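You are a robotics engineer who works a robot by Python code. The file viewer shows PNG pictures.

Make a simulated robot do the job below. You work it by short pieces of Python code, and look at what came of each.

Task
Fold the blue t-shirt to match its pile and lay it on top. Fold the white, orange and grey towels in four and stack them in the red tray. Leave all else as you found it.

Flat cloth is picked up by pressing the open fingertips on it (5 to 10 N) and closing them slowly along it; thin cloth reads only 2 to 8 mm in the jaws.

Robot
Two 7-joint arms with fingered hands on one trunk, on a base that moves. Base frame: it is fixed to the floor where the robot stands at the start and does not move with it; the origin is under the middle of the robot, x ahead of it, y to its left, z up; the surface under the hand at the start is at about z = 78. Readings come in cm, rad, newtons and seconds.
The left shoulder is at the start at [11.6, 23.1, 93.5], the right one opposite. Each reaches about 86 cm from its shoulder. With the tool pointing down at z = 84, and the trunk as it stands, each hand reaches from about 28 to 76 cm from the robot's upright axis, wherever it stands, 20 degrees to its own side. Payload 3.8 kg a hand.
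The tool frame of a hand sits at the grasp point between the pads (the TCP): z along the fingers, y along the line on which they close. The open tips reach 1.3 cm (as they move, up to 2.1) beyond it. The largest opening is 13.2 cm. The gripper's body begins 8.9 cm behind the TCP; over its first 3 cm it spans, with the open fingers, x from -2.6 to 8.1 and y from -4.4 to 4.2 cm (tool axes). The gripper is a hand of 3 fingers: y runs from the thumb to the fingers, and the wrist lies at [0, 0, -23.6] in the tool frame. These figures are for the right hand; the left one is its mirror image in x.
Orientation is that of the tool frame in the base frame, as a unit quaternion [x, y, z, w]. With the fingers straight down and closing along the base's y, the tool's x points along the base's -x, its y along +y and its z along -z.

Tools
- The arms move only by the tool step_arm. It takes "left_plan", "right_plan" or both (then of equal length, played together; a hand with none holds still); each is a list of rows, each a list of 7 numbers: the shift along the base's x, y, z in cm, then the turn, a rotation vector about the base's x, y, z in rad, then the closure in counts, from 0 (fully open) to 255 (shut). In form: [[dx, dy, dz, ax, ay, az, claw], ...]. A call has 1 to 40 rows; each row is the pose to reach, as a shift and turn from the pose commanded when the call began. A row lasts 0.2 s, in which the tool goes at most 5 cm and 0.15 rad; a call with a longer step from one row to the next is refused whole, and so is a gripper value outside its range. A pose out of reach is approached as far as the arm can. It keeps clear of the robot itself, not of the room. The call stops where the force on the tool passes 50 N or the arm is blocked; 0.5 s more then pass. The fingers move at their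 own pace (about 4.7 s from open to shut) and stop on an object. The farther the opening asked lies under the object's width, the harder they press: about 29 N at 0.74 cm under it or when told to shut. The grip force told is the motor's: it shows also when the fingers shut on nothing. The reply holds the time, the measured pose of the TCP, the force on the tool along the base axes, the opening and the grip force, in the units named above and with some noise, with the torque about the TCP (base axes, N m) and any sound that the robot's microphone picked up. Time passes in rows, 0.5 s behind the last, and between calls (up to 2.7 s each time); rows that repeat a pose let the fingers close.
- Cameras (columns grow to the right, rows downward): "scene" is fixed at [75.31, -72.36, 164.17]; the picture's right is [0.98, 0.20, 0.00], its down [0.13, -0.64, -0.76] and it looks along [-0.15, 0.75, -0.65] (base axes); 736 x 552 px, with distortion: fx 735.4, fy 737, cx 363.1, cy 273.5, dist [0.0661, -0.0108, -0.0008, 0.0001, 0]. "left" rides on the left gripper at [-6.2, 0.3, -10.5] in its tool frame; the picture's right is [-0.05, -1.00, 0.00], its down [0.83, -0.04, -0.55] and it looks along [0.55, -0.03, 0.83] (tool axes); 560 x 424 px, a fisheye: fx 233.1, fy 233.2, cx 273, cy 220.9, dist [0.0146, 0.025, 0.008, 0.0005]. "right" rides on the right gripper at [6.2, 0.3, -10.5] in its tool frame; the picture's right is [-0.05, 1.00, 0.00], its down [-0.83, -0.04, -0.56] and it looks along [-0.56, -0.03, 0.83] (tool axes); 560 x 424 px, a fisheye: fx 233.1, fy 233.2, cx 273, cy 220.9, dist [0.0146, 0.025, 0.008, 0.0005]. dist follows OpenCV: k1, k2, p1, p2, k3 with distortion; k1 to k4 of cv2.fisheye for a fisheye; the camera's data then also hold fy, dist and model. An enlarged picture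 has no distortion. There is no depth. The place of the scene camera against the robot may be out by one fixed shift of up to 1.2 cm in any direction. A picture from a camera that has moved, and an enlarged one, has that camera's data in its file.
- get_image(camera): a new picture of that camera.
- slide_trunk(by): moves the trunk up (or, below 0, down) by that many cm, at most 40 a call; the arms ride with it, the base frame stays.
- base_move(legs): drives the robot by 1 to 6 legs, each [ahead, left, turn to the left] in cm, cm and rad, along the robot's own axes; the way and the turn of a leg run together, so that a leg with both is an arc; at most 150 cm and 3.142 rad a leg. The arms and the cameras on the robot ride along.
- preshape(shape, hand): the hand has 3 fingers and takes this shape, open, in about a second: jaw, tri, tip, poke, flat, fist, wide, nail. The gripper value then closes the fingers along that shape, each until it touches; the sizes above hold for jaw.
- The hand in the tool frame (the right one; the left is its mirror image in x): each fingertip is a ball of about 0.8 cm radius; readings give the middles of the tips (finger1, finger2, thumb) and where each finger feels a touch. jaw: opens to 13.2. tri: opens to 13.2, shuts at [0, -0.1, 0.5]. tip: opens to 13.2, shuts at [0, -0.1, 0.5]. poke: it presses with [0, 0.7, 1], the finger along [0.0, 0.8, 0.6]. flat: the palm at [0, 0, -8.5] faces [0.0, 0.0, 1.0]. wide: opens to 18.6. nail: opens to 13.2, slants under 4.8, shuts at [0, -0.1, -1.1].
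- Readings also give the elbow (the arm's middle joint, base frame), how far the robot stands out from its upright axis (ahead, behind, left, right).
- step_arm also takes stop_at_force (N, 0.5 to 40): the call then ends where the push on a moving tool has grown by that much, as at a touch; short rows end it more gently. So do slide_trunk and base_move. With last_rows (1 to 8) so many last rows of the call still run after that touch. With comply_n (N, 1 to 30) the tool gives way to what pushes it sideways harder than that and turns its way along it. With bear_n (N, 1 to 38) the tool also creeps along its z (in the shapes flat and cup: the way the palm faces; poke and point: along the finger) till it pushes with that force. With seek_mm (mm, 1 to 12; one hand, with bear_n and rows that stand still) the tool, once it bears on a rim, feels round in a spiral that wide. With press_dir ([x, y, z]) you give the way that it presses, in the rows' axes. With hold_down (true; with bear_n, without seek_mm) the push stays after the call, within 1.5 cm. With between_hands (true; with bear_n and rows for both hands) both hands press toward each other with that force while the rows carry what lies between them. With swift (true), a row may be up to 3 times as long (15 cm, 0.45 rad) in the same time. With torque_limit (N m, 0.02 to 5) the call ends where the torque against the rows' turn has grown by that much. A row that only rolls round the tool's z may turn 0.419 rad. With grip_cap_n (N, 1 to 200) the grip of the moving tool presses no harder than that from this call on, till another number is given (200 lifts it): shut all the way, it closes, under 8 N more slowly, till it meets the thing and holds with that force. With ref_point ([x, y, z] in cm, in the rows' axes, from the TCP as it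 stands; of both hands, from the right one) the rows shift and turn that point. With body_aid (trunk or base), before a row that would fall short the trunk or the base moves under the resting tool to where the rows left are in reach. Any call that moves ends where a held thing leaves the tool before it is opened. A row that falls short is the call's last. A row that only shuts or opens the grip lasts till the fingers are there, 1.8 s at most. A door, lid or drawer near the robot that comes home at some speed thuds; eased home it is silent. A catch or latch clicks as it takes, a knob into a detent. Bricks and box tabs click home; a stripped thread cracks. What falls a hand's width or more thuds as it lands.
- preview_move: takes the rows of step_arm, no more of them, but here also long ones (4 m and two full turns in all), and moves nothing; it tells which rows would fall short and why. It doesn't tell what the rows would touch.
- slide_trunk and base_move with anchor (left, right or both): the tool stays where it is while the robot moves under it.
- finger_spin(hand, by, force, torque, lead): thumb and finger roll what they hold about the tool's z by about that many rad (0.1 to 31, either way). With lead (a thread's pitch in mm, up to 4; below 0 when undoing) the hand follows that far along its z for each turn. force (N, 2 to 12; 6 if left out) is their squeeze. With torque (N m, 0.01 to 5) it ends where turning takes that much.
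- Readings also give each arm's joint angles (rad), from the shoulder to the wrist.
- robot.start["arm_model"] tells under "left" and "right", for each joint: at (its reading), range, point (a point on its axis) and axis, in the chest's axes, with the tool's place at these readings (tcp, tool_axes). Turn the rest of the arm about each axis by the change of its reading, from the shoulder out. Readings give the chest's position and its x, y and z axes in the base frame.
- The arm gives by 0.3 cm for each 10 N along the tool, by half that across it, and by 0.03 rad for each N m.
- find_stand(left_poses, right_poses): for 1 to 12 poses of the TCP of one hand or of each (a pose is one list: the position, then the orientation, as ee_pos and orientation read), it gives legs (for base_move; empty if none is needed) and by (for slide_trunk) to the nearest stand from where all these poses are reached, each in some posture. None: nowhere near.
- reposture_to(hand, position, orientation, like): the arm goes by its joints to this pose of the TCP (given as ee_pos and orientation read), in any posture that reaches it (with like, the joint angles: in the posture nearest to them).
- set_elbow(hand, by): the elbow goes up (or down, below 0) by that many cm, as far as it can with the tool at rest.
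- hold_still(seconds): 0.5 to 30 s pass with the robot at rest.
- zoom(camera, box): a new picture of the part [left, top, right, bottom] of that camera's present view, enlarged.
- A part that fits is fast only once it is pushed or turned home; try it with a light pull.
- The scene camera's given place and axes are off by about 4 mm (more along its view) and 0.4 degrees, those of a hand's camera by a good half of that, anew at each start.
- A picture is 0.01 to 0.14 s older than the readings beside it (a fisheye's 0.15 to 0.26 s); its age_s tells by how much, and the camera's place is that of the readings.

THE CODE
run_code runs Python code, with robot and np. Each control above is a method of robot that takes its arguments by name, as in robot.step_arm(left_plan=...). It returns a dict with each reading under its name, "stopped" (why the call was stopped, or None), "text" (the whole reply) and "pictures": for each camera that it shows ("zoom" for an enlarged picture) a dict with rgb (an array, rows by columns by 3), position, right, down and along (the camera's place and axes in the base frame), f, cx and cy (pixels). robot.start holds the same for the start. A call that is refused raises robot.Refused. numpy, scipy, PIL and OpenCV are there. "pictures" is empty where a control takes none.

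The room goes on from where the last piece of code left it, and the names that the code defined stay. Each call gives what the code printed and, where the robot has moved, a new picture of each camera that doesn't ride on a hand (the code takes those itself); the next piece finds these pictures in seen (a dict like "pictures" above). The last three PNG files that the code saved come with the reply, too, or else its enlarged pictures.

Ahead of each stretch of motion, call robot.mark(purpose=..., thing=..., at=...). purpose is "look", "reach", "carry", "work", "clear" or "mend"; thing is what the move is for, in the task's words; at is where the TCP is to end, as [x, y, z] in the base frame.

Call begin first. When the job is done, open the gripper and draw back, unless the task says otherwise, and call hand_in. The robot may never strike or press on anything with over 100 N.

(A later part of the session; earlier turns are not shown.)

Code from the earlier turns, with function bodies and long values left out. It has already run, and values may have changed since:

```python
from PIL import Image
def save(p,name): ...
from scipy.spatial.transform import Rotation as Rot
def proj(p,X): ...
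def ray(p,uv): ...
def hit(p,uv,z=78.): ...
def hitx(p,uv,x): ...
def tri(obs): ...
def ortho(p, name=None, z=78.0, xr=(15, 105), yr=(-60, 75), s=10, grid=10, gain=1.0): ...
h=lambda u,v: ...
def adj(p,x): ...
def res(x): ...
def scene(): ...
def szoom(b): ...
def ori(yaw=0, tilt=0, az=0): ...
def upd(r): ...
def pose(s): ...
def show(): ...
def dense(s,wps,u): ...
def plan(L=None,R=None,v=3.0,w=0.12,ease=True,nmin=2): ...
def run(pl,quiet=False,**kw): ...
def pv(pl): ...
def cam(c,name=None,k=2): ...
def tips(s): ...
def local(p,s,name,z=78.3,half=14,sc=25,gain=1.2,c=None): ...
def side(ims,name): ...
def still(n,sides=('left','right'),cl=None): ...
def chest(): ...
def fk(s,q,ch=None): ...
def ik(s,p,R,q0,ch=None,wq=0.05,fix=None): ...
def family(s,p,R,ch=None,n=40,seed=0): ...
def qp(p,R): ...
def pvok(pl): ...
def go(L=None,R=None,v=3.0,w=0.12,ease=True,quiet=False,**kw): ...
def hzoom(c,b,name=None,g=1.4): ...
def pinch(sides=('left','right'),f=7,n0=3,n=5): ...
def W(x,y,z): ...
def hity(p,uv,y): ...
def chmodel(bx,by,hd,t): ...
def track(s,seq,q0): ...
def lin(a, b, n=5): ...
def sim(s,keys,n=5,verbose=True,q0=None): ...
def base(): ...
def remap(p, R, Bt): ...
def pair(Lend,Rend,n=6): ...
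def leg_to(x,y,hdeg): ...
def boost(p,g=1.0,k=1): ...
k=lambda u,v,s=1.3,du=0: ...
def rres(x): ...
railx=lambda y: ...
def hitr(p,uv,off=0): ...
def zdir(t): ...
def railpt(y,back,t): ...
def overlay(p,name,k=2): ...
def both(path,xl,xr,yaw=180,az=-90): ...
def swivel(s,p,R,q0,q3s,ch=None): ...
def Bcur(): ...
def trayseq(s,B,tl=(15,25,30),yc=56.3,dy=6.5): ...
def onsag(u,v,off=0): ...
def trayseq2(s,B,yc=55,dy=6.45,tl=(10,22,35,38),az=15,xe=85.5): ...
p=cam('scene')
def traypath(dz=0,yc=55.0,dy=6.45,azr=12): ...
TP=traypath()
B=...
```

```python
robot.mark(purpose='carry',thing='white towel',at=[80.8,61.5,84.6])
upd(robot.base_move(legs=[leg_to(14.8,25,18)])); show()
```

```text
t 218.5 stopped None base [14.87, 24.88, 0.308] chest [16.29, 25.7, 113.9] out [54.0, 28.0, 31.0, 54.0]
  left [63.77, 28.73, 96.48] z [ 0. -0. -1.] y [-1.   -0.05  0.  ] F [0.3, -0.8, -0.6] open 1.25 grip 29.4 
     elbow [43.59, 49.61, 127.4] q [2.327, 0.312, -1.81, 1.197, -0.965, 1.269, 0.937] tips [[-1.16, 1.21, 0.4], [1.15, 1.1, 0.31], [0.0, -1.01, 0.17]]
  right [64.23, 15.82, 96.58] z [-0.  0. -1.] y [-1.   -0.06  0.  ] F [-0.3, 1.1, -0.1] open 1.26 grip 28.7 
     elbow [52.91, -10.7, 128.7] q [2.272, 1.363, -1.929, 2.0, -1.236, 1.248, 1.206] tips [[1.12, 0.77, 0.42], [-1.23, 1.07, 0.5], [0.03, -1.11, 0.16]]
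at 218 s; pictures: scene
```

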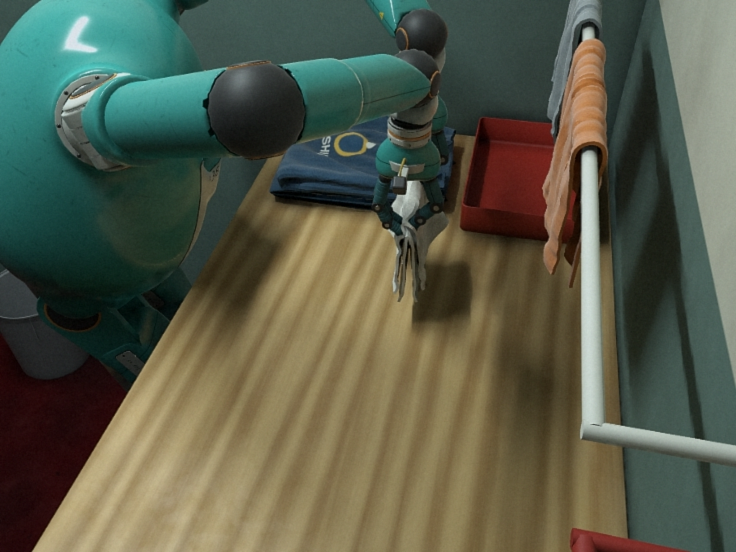

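```python
TP=traypath(azr=3)
pre={'left':[((67,45,99.5),ori(90,4))],'right':[((67,32.1,99.5),ori(90,4))]}
full=plan(L=pre['left']+TP['left'],R=pre['right']+TP['right'])
print('full ok',pvok(full))
for s in('left','right'):
    r_=sim(s,[(pose(s)[0],pose(s)[1],Bcur())]+[(a_,r_,Bcur()) for a_,r_ in pre[s]+TP[s]],verbose=False); print('  ',s,[(round(float(a_),1),round(b__)) for a_,b__ in r_])
if pvok(full):
    go(L=pre['left']+TP['left'][:3],R=pre['right']+TP['right'][:3],v=[3.2,3.2,2.2,2],w=0.09,stop_at_force=None) if False else go(L=pre['left']+TP['left'][:3],R=pre['right']+TP['right'][:3],v=[3.2,3.2,2.2,2],w=0.09)
    pl_=cam('left'); pr_=cam('right'); side([boost(pl_,1.1,1.5),boost(pr_,1.1,1.5)],'hands.png')
    z=robot.zoom(camera='scene',box=[420,60,640,260])['pictures']['zoom']; boost(z,1.4,1.5).save('z.png')
```

```text
PREVIEW right hand would fall short: row 20 (row 20: the arm is stretched; short by 1.0 cm and 0.017 rad; another posture of the arm reaches the last pose; with body_aid the robot looks for a place from which the rows are in reach)
left fingertips at the last pose, as now bent (base frame): [[80.0, 62.6, 83.6], [80.1, 60.2, 83.7], [81.8, 61.4, 85.0]]
right fingertips at the last pose, as now bent (base frame): [[80.3, 47.3, 83.8], [80.1, 49.7, 83.7], [81.8, 48.5, 85.0]]
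full ok False
   left [(0.0, 61), (0.0, 66), (0.0, 66), (0.0, 66), (0.0, 64), (0.0, 62), (0.0, 64), (0.0, 65), (0.0, 66)]
   right [(0.0, 4), (0.0, 23), (0.0, 23), (0.0, 24), (0.3, 27), (0.3, 27), (0.1, 27), (0.0, 24), (0.0, 23)]
PREVIEW right hand would fall short: row 20 (row 20: the arm is stretched; short by 1.0 cm and 0.017 rad; another posture of the arm reaches the last pose; with body_aid the robot looks for a place from which the rows are in reach)
left fingertips at the last pose, as now bent (base frame): [[80.0, 62.6, 83.6], [80.1, 60.2, 83.7], [81.8, 61.4, 85.0]]
right fingertips at the last pose, as now bent (base frame): [[80.3, 47.3, 83.8], [80.1, 49.7, 83.7], [81.8, 48.5, 85.0]]
at 219 s; pictures: scene
```

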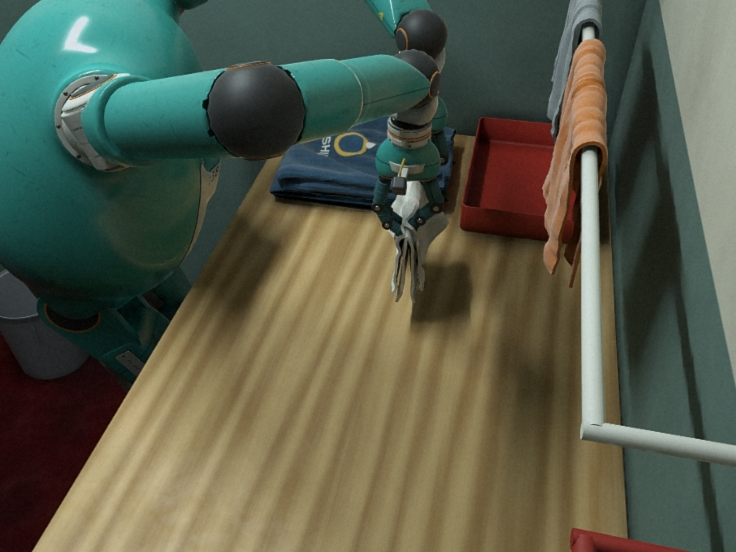

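```python
TP=traypath(azr=9)
full=plan(L=pre['left']+TP['left'],R=pre['right']+TP['right'])
ok=pvok(full); print('full ok',ok)
if ok:
    go(L=pre['left']+TP['left'][:3],R=pre['right']+TP['right'][:3],v=[3.2,3.2,2.2,2],w=0.09)
    pl_=cam('left'); pr_=cam('right'); side([boost(pl_,1.1,1.5),boost(pr_,1.1,1.5)],'hands.png')
    z=robot.zoom(camera='scene',box=[420,60,640,260])['pictures']['zoom']; boost(z,1.4,1.5).save('z.png')
```

```text
full ok True
t 223.8 stopped None base [14.86, 24.84, 0.308] chest [16.25, 25.51, 113.92] out [82.0, 28.0, 38.0, 31.0]
  left [85.98, 61.2, 93.19] z [ 0.65  0.   -0.76] y [-0.76 -0.   -0.65] F [0.2, -3.9, -1.1] open 1.16 grip 29.2 
     elbow [41.78, 64.5, 118.59] q [1.951, 0.686, -1.854, 0.895, -1.358, 0.581, 0.372] tips [[-1.25, 1.04, 0.31], [1.25, 0.9, 0.36], [0.0, -1.09, 0.32]]
  right [85.82, 48.73, 93.24] z [ 0.65  0.11 -0.75] y [-0.76  0.03 -0.65] F [-0.2, 2.9, -0.2] open 1.25 grip 28.7 
     elbow [54.6, 22.2, 119.19] q [2.103, 0.251, -2.039, 0.752, -1.583, 0.873, 1.436] tips [[1.26, 0.73, 0.28], [-1.14, 1.01, 0.24], [-0.02, -1.21, 0.17]]
at 224 s; pictures: scene, hands.png, z.png
```

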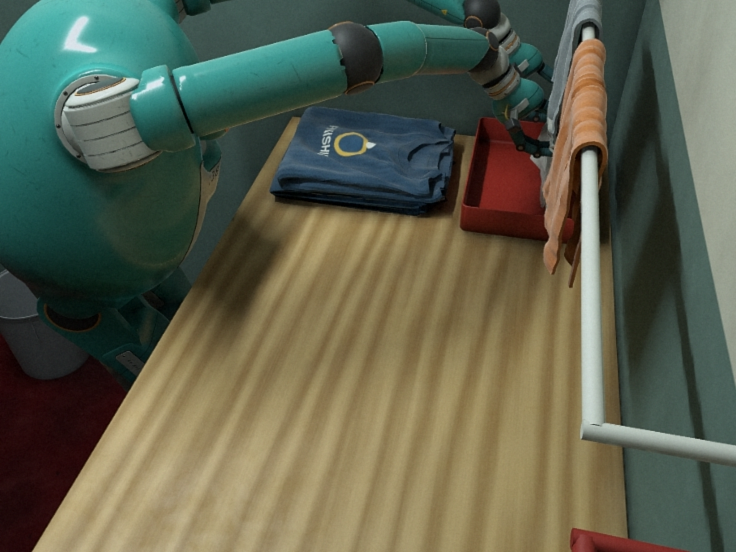

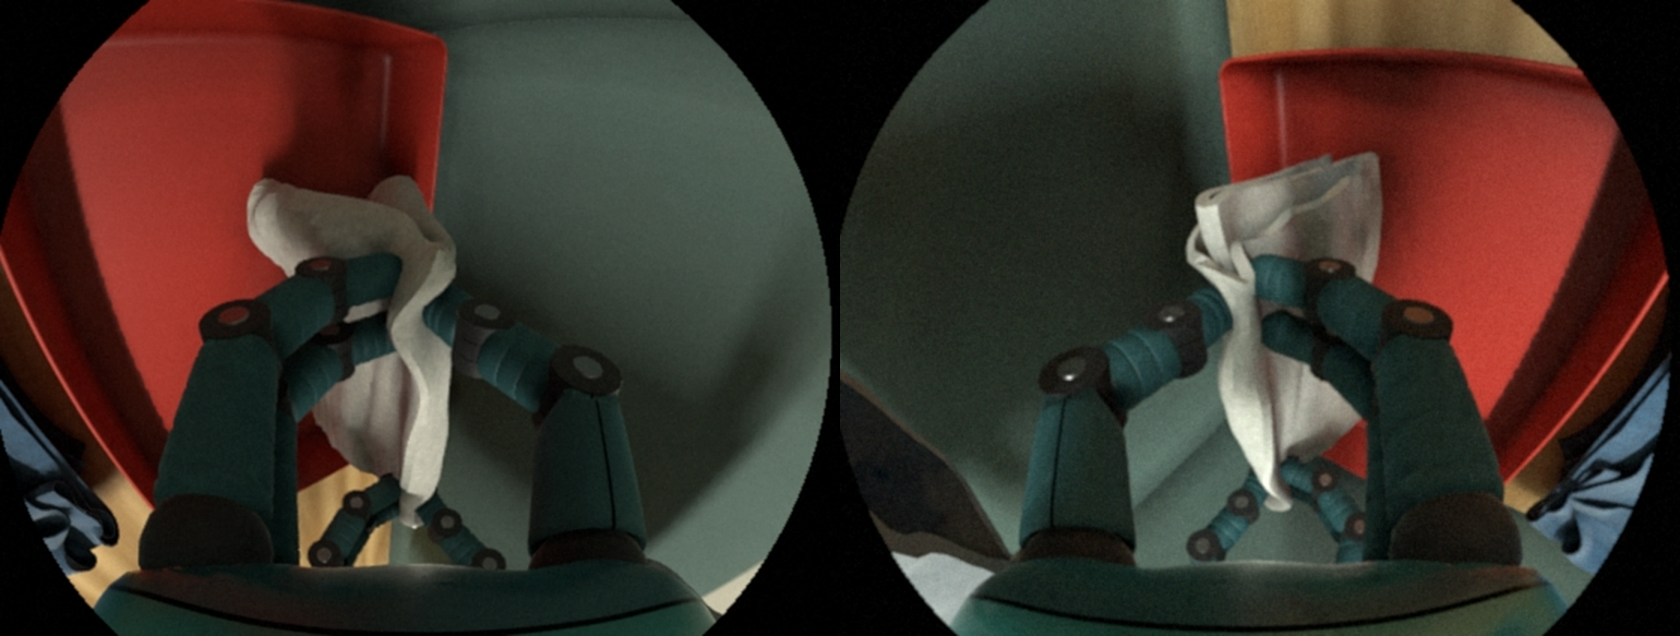

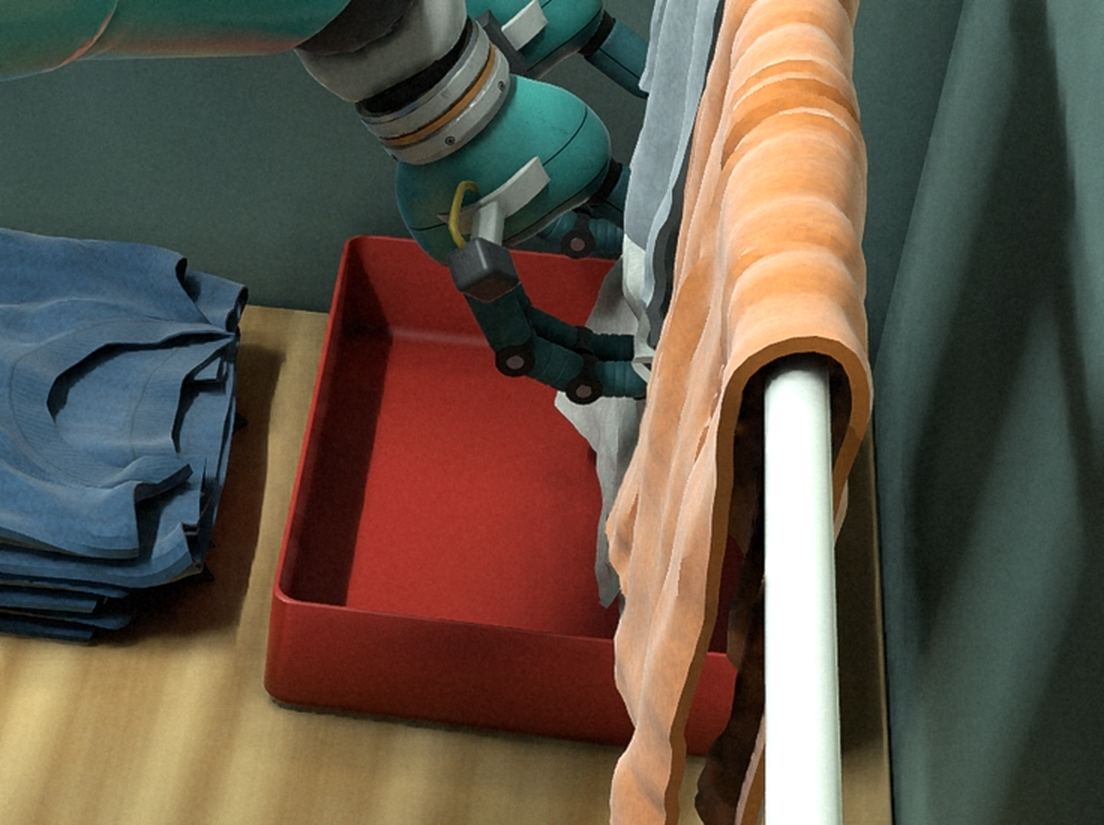

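```python
p=cam('scene'); zs=lambda u,v:(420+(u+.5)/5.018-.5,60+(v+.5)/5.018-.5); hl=lambda u,v:((u+.5)/1.5-.5,(v+.5)/1.5-.5); hr=lambda u,v:hl(u-840,v)
print('near-left',tri([(p,zs(557,398)),(pl_,hl(256,186))]))
print('near-right',tri([(p,zs(605,606)),(pr_,hr(1377,154))]))
print('far-left',hity(pl_,hl(400,178),64.5),hit(pl_,hl(400,178),81.5))
print('far-right',hity(pr_,hr(1330,157),45.5),hit(pr_,hr(1330,157),81))
print('tray far-left rim',hit(pl_,hl(443,40),84),'floor',hit(pl_,hl(388,55),78.5),'far-right rim',hit(pr_,hr(1224,64),84),'floor',hit(pr_,hr(1280,78),78.5))
```

```text
near-left (array([83.39, 64.79, 85.22]), [np.float64(0.19625970709492851), np.float64(0.19625970709493956)])
near-right (array([84.34, 44.05, 88.42]), [np.float64(0.6953016308358047), np.float64(0.695301630835813)])
far-left [91.   64.5  86.32] [95.02 63.55 81.5 ]
far-right [88.24 45.5  83.25] [89.45 46.04 81.  ]
tray far-left rim [95.79 73.07 84.  ] floor [95.79 72.67 78.5 ] far-right rim [94.57 40.08 84.  ] floor [94.63 41.16 78.5 ]
at 225 s; pictures: none, as the robot has not moved
```

```python
def tp(P,yc=55.0,dy=6.3,azr=11):
    return dict(L=[((x,yc+dy,z),ori(90,t,0)) for x,z,t in P],R=[((x,yc-dy,z),ori(90,t,azr)) for x,z,t in P])
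P1=[(90.5,92.6,50),(91.8,91,54),(91.2,89.2,53)]
ok=pvok(plan(**tp(P1)))
if ok:
    go(**tp(P1),v=1.5,w=0.08)
    pl_=cam('left'); pr_=cam('right'); side([boost(pl_,1.2,1.5),boost(pr_,1.2,1.5)],'hands.png')
    z=robot.zoom(camera='scene',box=[420,60,640,260])['pictures']['zoom']; boost(z,1.4,1.5).save('z.png')
```

```text
t 226.8 stopped None base [14.86, 24.84, 0.308] chest [16.25, 25.51, 113.92] out [86.0, 28.0, 33.0, 31.0]
  left [91.22, 61.1, 89.11] z [ 0.8  -0.01 -0.6 ] y [-0.6 -0.  -0.8] F [0.4, -6.1, -0.8] open 1.14 grip 29.1 
     elbow [43.51, 60.69, 111.29] q [1.772, 0.499, -1.758, 0.564, -1.351, 0.333, 0.208] tips [[-1.25, 1.04, 0.31], [1.25, 0.9, 0.36], [0.0, -1.09, 0.32]]
  right [91.16, 48.81, 89.22] z [ 0.79  0.15 -0.6 ] y [-0.61  0.08 -0.78] F [-0.5, 5.3, 0.3] open 1.23 grip 28.8 
     elbow [53.31, 24.08, 112.12] q [1.929, 0.113, -2.145, 0.456, -1.765, 0.679, 1.548] tips [[1.19, 0.57, 0.24], [-1.14, 1.01, 0.24], [0.0, -1.32, 0.37]]
at 227 s; pictures: scene, hands.png, z.png
```

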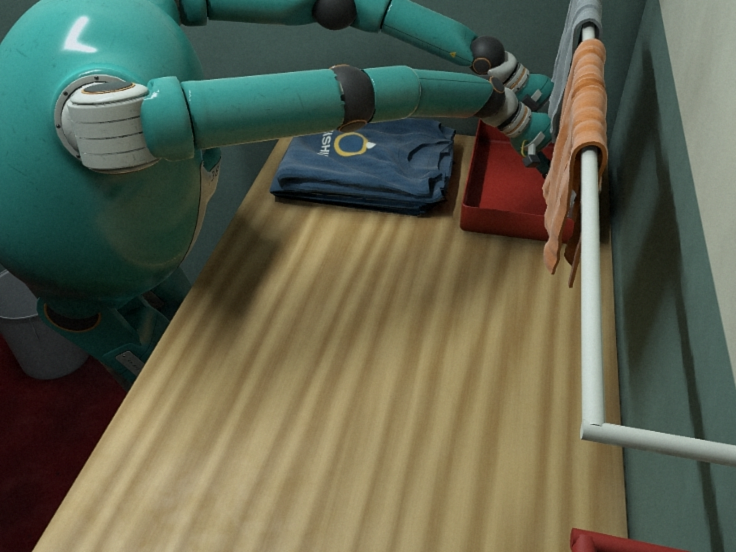

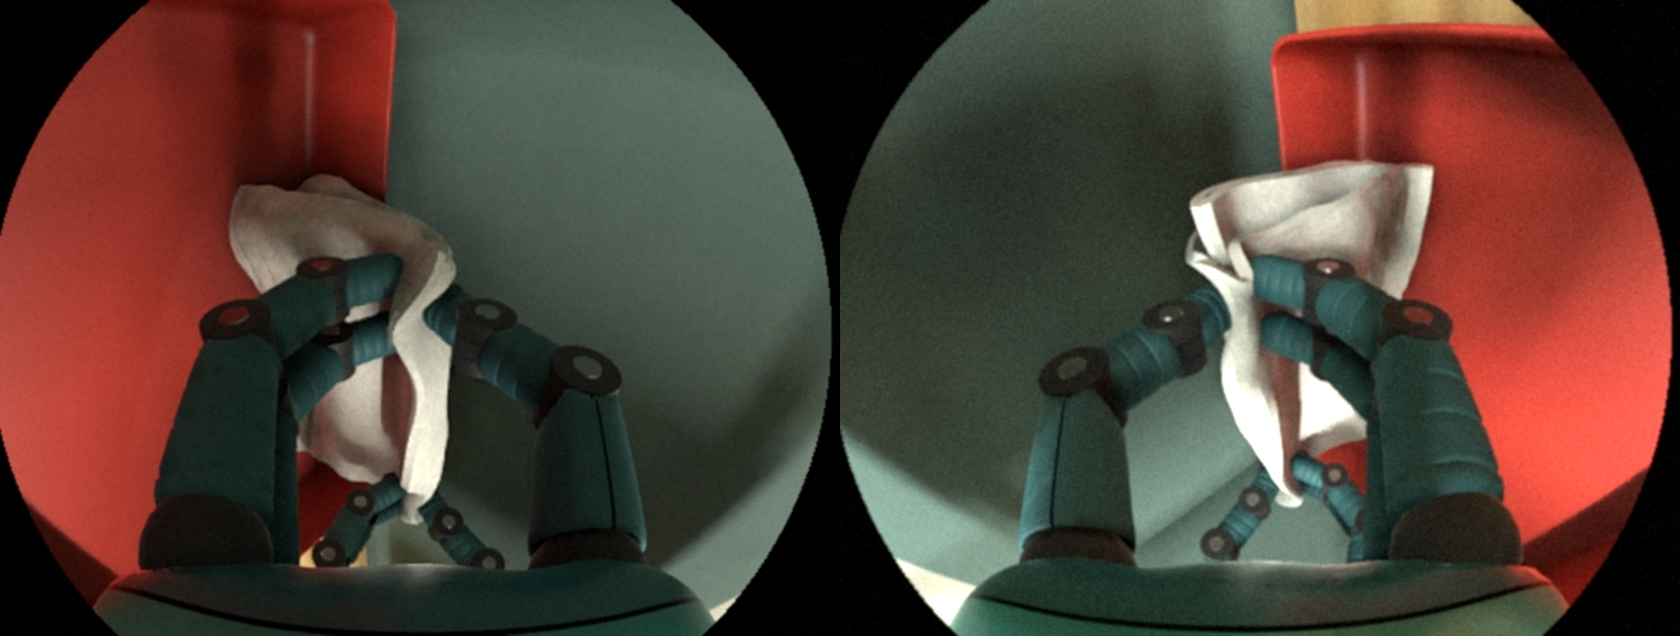

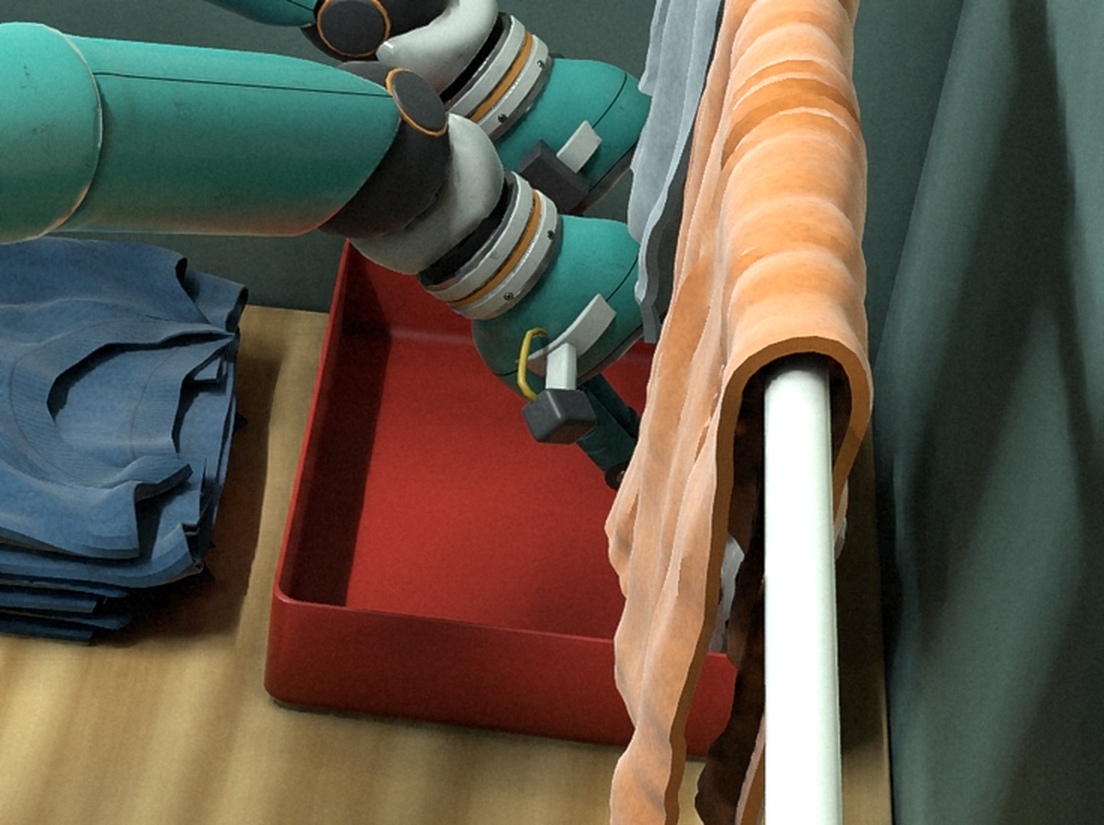

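```python
print('near-left',hit(pl_,hl(240,187),79),hit(pl_,hl(240,187),81),'near-right',hit(pr_,hr(1432,167),78.8))
P2=[(89.3,88.2,50),(86.3,87,44),(83.3,85.6,39),(81.3,84.6,35)]
go(**tp(P2,dy=5.95,azr=7),v=1.3,w=0.08)
pl_=cam('left'); pr_=cam('right'); side([boost(pl_,1.2,1.5),boost(pr_,1.2,1.5)],'hands.png')
z=robot.zoom(camera='scene',box=[420,60,640,260])['pictures']['zoom']; boost(z,1.4,1.5).save('z.png')
```

```text
near-left [90.76 64.44 79.  ] [89.75 64.8  81.  ] near-right [90.09 45.74 78.8 ]
t 230.4 stopped None base [14.86, 24.84, 0.308] chest [16.31, 25.54, 113.79] out [78.0, 28.0, 39.0, 31.0]
  left [81.33, 61.15, 84.66] z [ 0.58  0.01 -0.82] y [-0.82  0.   -0.58] F [0.4, -2.5, -1.2] open 1.1 grip 29.0 
     elbow [41.31, 65.7, 117.2] q [1.923, 0.71, -2.009, 1.054, -1.41, 0.49, 0.527] tips [[-1.19, 1.0, 0.48], [1.25, 0.9, 0.36], [0.0, -1.09, 0.32]]
  right [81.51, 48.7, 84.59] z [ 0.57  0.06 -0.82] y [-0.82  0.02 -0.57] F [-0.2, 2.0, 0.0] open 1.21 grip 29.0 
     elbow [54.11, 23.4, 115.5] q [2.021, 0.178, -2.077, 0.764, -1.562, 0.883, 1.503] tips [[1.22, 0.67, 0.3], [-1.16, 1.15, 0.43], [0.06, -1.22, 0.18]]
at 231 s; pictures: scene, hands.png, z.png
```

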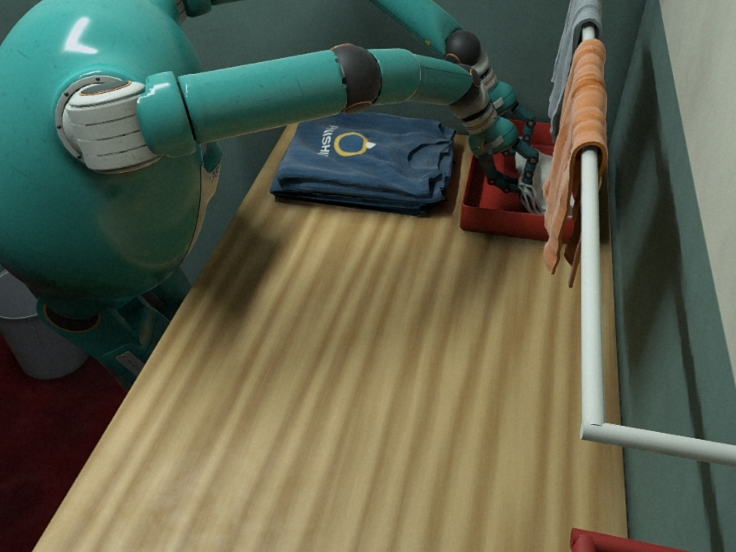

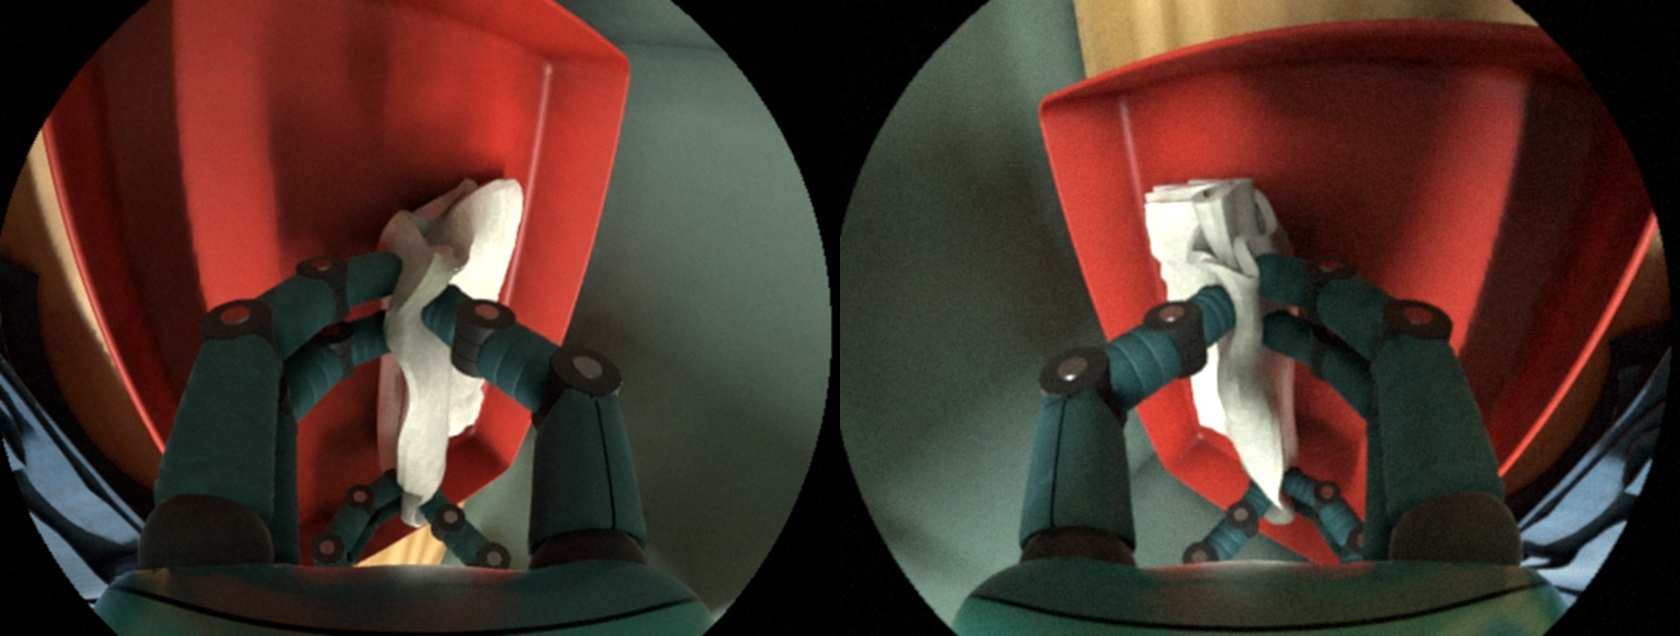

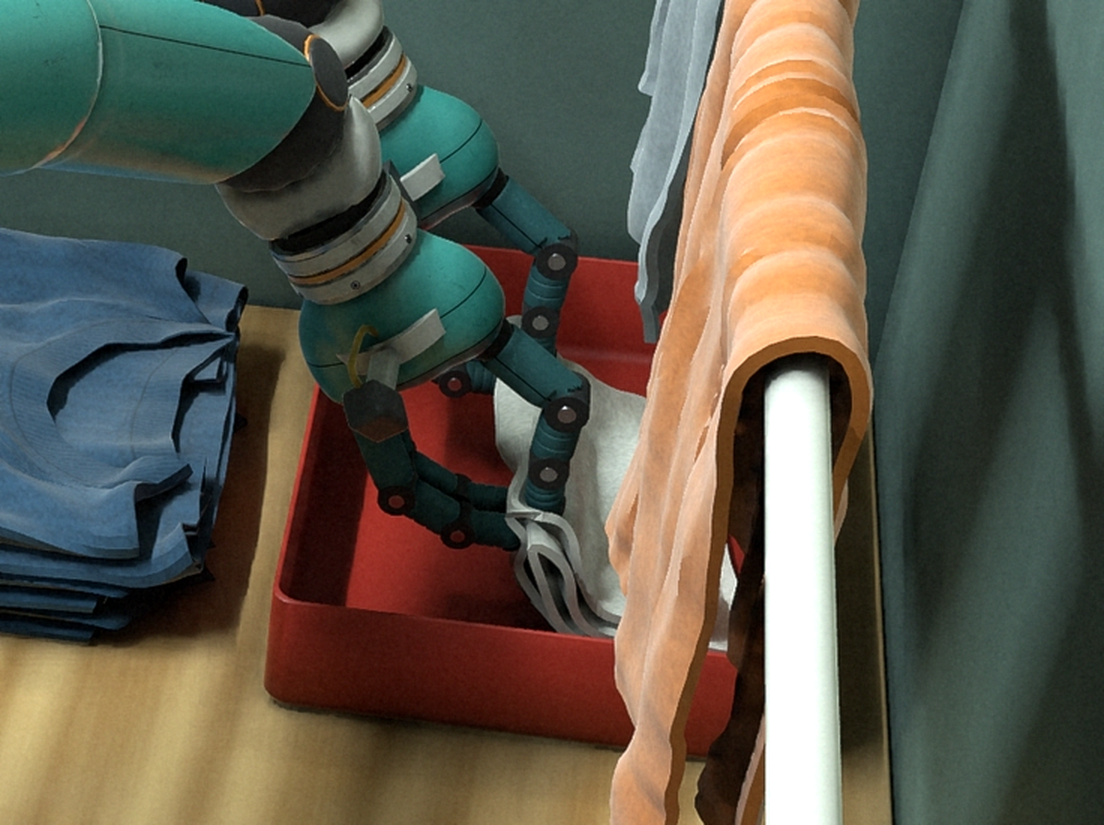

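```python
p=cam('scene'); kn=hity(p,zs(395,500),46.9); print('knuckle',kn,'rim',hit(p,zs(277,590),84))
if kn[0]>75.2:
    robot.mark(purpose='clear',thing='white towel',at=[70,55,97])
    A=[(80.6,84.2,33,205),(80.2,84.5,30,180),(78.6,86.6,27,165),(74,93,22,150),(69,98,15,135)]
    mk=lambda sg,az:[((x,55+sg*(6.2+0.6*max(0,i-1)),z),ori(90,t,az),c) for i,(x,z,t,c) in enumerate(A)]
    go(L=mk(1,0),R=mk(-1,7),v=[0.5,0.5,1.2,2.5,3],w=0.08,stop_at_force=12)
    pl_=cam('left'); pr_=cam('right'); side([boost(pl_,1.2,1.5),boost(pr_,1.2,1.5)],'hands.png')
    z=robot.zoom(camera='scene',box=[420,60,640,260])['pictures']['zoom']; boost(z,1.4,1.5).save('z.png')
```

```text
knuckle [77.05 46.9  90.53] rim [73.12 50.19 84.  ]
t 239.9 stopped None base [14.86, 24.84, 0.308] chest [16.27, 25.54, 113.86] out [70.0, 28.0, 45.0, 30.0]
  left [68.98, 63.11, 98.05] z [ 0.25 -0.   -0.97] y [-0.97 -0.01 -0.25] F [0.3, 0.5, -0.9] open 6.14 grip 0.1 
     elbow [34.71, 70.3, 127.61] q [2.21, 1.011, -1.946, 1.368, -1.161, 1.056, 0.384] tips [[-1.16, 3.87, 0.43], [1.22, 3.89, 0.51], [-0.01, -4.04, 0.44]]
  right [68.99, 46.92, 97.95] z [ 0.26  0.03 -0.96] y [-0.97  0.   -0.26] F [-0.2, -0.8, 0.0] open 6.16 grip 0.0 
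     elbow [54.59, 18.09, 127.29] q [2.29, 0.438, -1.836, 1.187, -1.246, 1.22, 1.452] tips [[1.2, 3.87, 0.53], [-1.24, 3.86, 0.59], [-0.04, -4.0, 0.42]]
at 240 s; pictures: scene, hands.png, z.png
```

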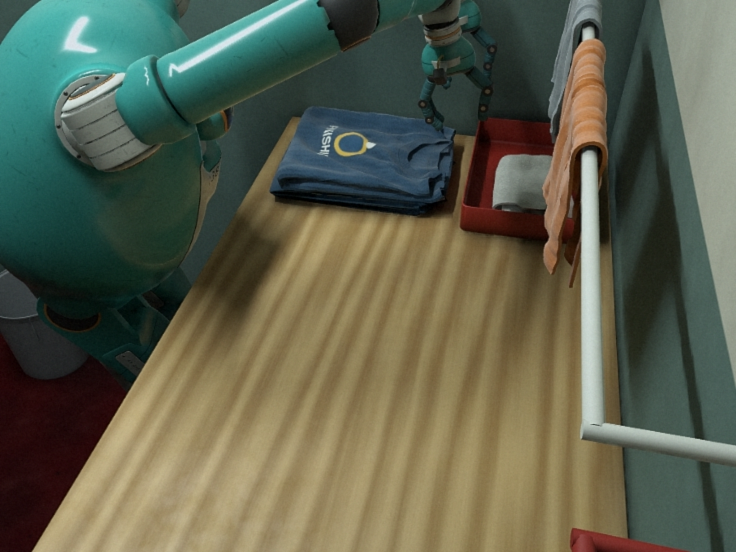

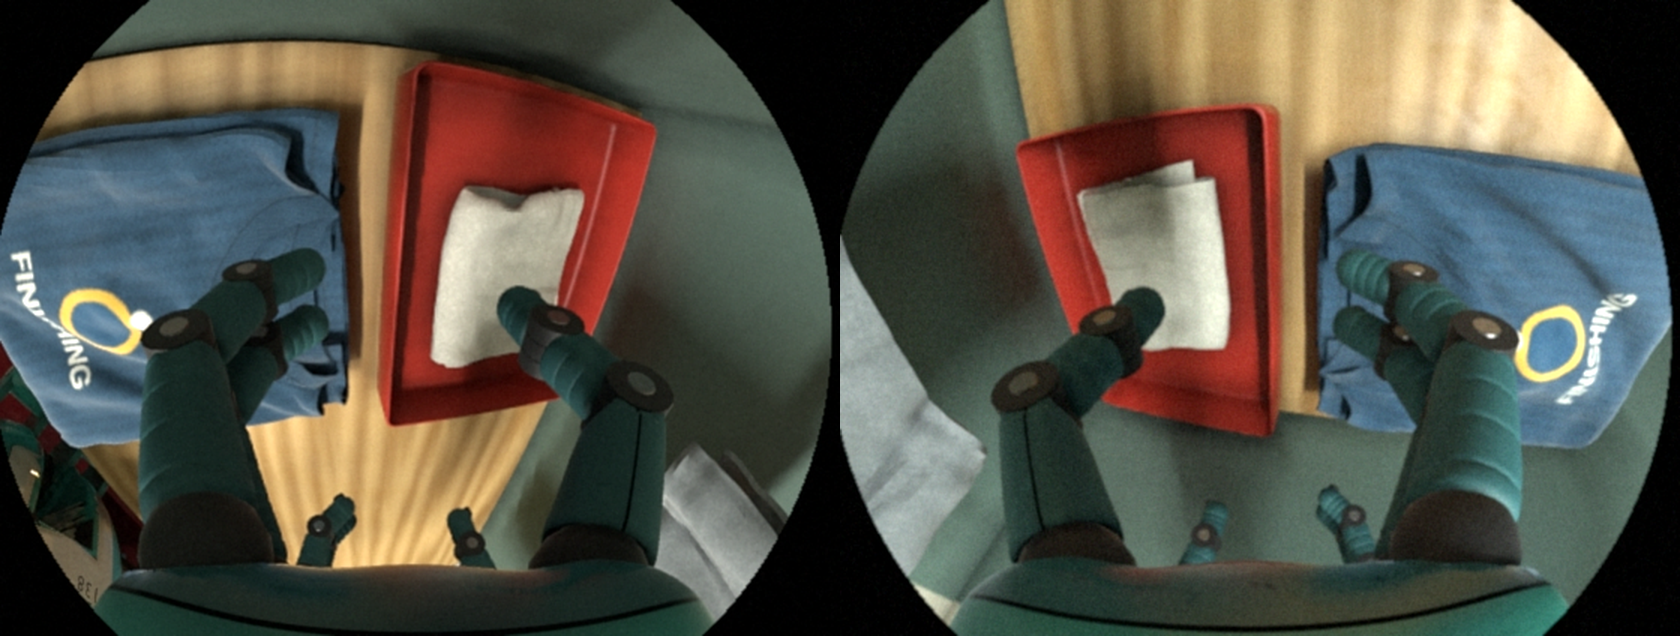

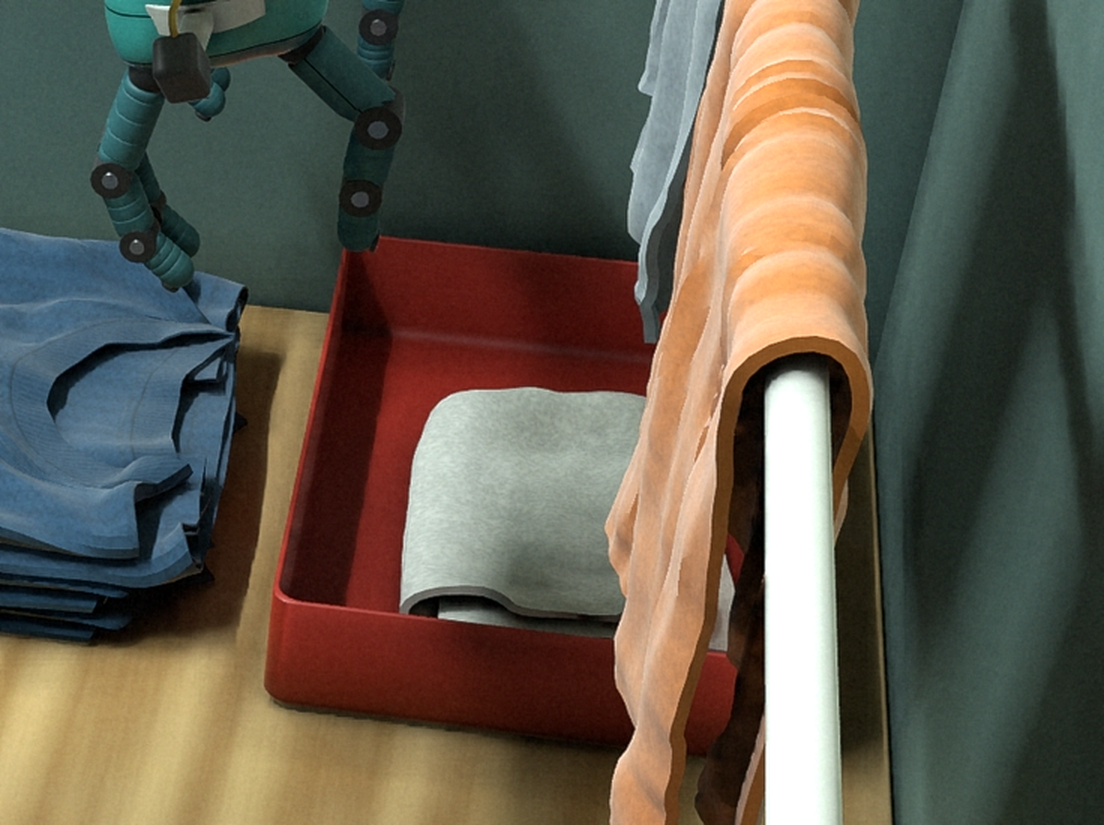

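```python
side([ortho(pl_,None,z=80.3,xr=(68,98),yr=(38,75),s=20,grid=5,gain=1.2),ortho(pr_,None,z=80.3,xr=(68,98),yr=(38,75),s=20,grid=5,gain=1.2)],'hands.png')
p=cam('scene','sc.png')
```

```text
at 240 s; pictures: hands.png, sc.png
```

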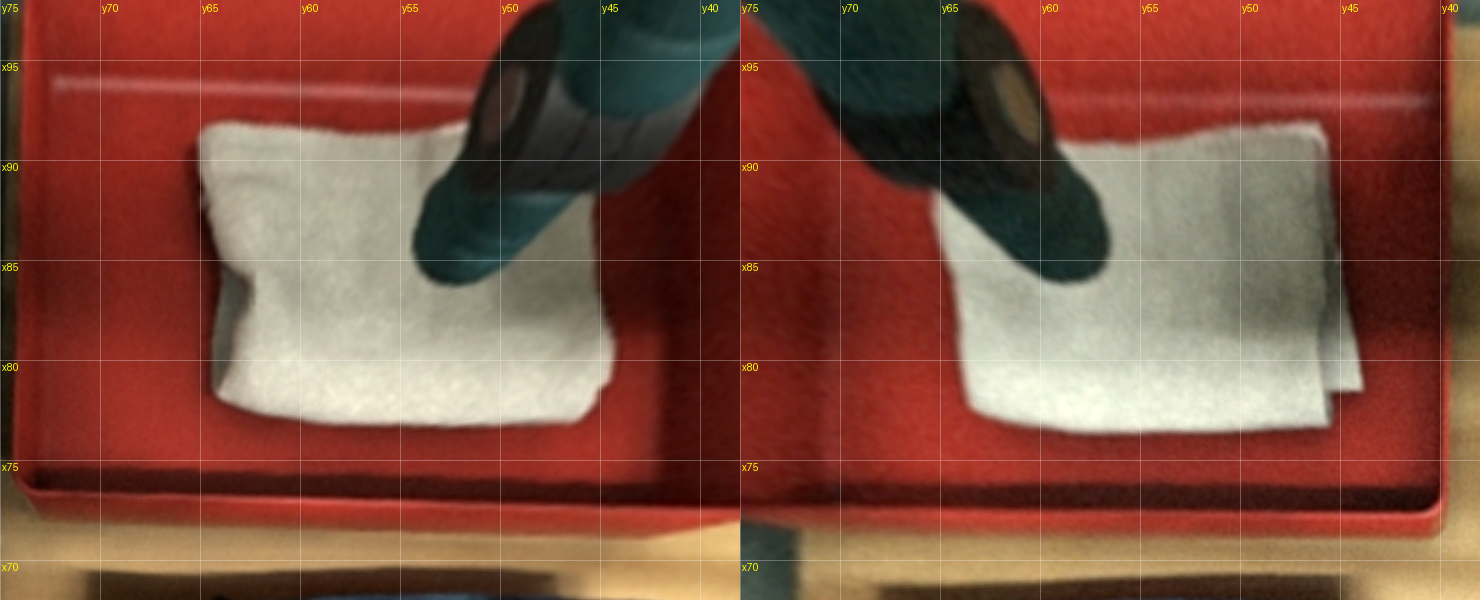

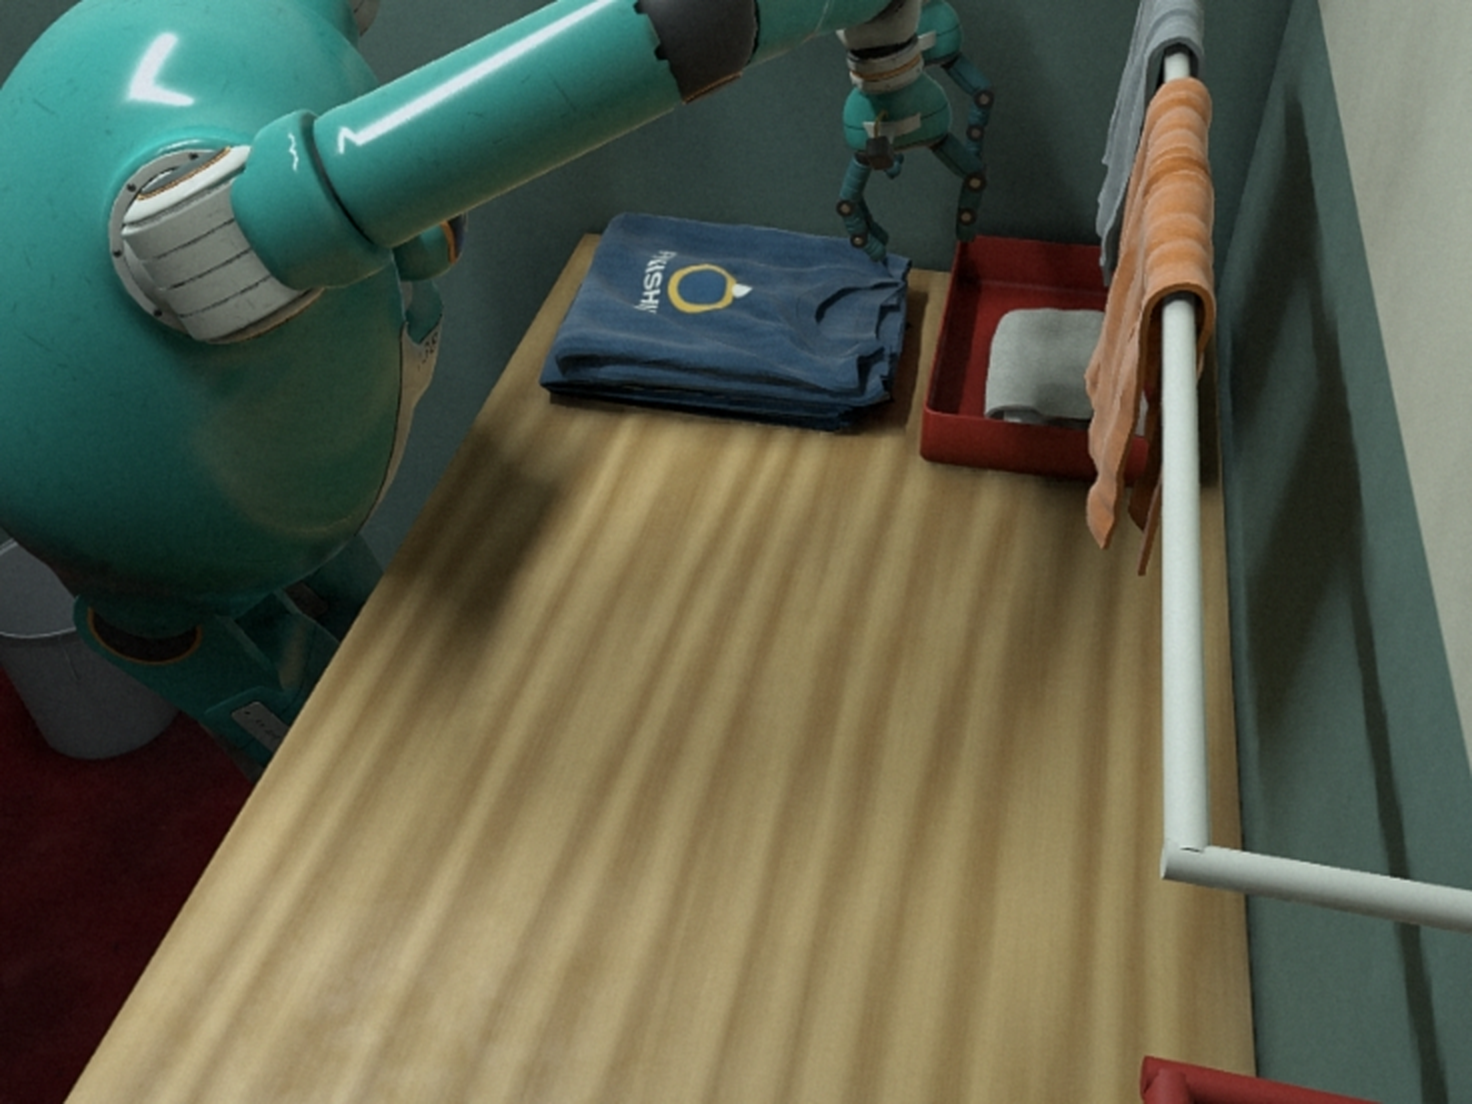

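```python
z=szoom([500,20,660,140]); Image.fromarray(z['rgb']).resize((1104,828),Image.LANCZOS).save('z.png')
B0=Bcur(); BR=(14.8,14,-3,22); BL=(9,16,15,22)
def ridden(p_,R_,Ba,Bb):
    Rz=Rot.from_euler('z',Bb[2]-Ba[2],degrees=True); return Rz.apply(np.array(p_,float)-[Ba[0],Ba[1],0])+[Bb[0],Bb[1],0],Rz*R_
for s,y in(('left',19.6),('right',0.7)):
    sg=1 if s=='left' else -1
    pA,RA=(np.array([75,y,131]),ori(90,36)); pa,Ra=ridden(pA,RA,BR,B0)
    print(s,'arms first')
    sim(s,[(*pose(s),B0),(pa,Ra,B0),(pA,RA,BR),(railpt(y,6,33),ori(90,33),BR),(railpt(y,1.8,33),ori(90,33),BR),((80.5,y,132),ori(90,36),BR),((73,y,135),ori(90,38),BR),
           ((70,y,115),ori(90,30),BR),((70,y,98),ori(90,25),BR),((60,y,89),ori(90,28),BR),((53,y,84),ori(90,30),BR)])
```

```text
left arms first
  left [ 69.22  51.31 131.  ] (14.86, 24.84, 17.647100090029355, 22) q [ 2.77  0.83 -1.89  1.2  -1.18  1.39  0.9 ] err 0.0 elbow [ 30.77  59.64 141.61] ymax 70
  left [ 75.   19.6 131. ] (14.8, 14, -3, 22) q [ 2.77  0.83 -1.89  1.2  -1.18  1.39  0.9 ] err 0.0 elbow [ 41.96  40.96 141.61] ymax 56
  left [ 82.95  19.6  126.61] (14.8, 14, -3, 22) q [ 2.58  0.65 -1.88  0.82 -1.16  1.37  0.68] err 0.0 elbow [ 46.94  36.06 137.02] ymax 40
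  left [ 85.23  19.6  123.09] (14.8, 14, -3, 22) q [ 2.51  0.63 -1.89  0.79 -1.18  1.31  0.68] err 0.0 elbow [ 48.35  35.67 135.16] ymax 36
  left [ 80.5  19.6 132. ] (14.8, 14, -3, 22) q [ 2.67  0.68 -1.87  0.83 -1.17  1.42  0.69] err 0.0 elbow [ 44.81  36.39 139.39] ymax 36
  left [ 73.   19.6 135. ] (14.8, 14, -3, 22) q [ 2.84  0.83 -1.87  1.18 -1.18  1.44  0.89] err 0.0 elbow [ 40.3   40.83 142.91] ymax 41
  left [ 70.   19.6 115. ] (14.8, 14, -3, 22) q [ 2.7   0.95 -1.98  1.74 -1.29  1.16  1.26] err 0.0 elbow [ 43.01  45.05 139.64] ymax 45
  left [70.  19.6 98. ] (14.8, 14, -3, 22) q [ 2.46  0.85 -2.1   1.86 -1.53  0.91  1.51] err 0.0 elbow [ 48.44  43.01 134.03] ymax 45
  left [60.  19.6 89. ] (14.8, 14, -3, 22) q [ 2.36  0.75 -2.13  2.24 -2.04  0.98  2.18] err 0.0 elbow [ 50.71  40.81 130.89] ymax 43
  left [53.  19.6 84. ] (14.8, 14, -3, 22) q [ 2.21  0.6  -2.12  2.4  -2.29  1.2   2.54] err 0.0 elbow [ 53.09  36.87 125.81] ymax 40
right arms first
  right [ 75.88  33.62 131.  ] (14.86, 24.84, 17.647100090029355, 22) q [ 2.66  0.9  -1.71  1.2  -1.28  1.42  0.79] err 0.0 elbow [ 50.28   3.76 139.51] ymax 14
  right [ 75.    0.7 131. ] (14.8, 14, -3, 22) q [ 2.66  0.9  -1.71  1.2  -1.28  1.42  0.79] err 0.0 elbow [ 40.51 -18.22 139.51] ymax -1
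  right [ 82.89   0.7  126.61] (14.8, 14, -3, 22) q [ 2.5   0.68 -1.71  0.78 -1.27  1.4   0.56] err 0.0 elbow [ 45.52 -12.54 135.49] ymax -13
  right [ 85.17   0.7  123.09] (14.8, 14, -3, 22) q [ 2.43  0.65 -1.72  0.75 -1.28  1.34  0.55] err 0.0 elbow [ 46.89 -12.03 133.57] ymax -12
  right [ 80.5   0.7 132. ] (14.8, 14, -3, 22) q [ 2.59  0.72 -1.7   0.81 -1.27  1.44  0.57] err 0.0 elbow [ 43.51 -12.96 137.91] ymax -12
  right [ 73.    0.7 135. ] (14.8, 14, -3, 22) q [ 2.73  0.91 -1.7   1.18 -1.27  1.48  0.78] err 0.0 elbow [ 38.95 -18.09 140.9 ] ymax -14
  right [ 70.    0.7 115. ] (14.8, 14, -3, 22) q [ 2.55  1.06 -1.8   1.75 -1.38  1.23  1.13] err 0.0 elbow [ 40.75 -23.59 136.4 ] ymax -20
  right [70.   0.7 98. ] (14.8, 14, -3, 22) q [ 2.31  0.97 -1.92  1.87 -1.62  1.    1.34] err 0.0 elbow [ 45.46 -22.97 130.49] ymax -23
  right [60.   0.7 89. ] (14.8, 14, -3, 22) q [ 2.17  0.97 -1.98  2.28 -2.12  1.06  1.91] err 0.0 elbow [ 46.78 -23.91 126.74] ymax -23
  right [53.   0.7 84. ] (14.8, 14, -3, 22) q [ 2.01  0.87 -2.02  2.47 -2.43  1.27  2.23] err 0.0 elbow [ 49.03 -22.51 121.62] ymax -23
at 240 s; pictures: z.png
```

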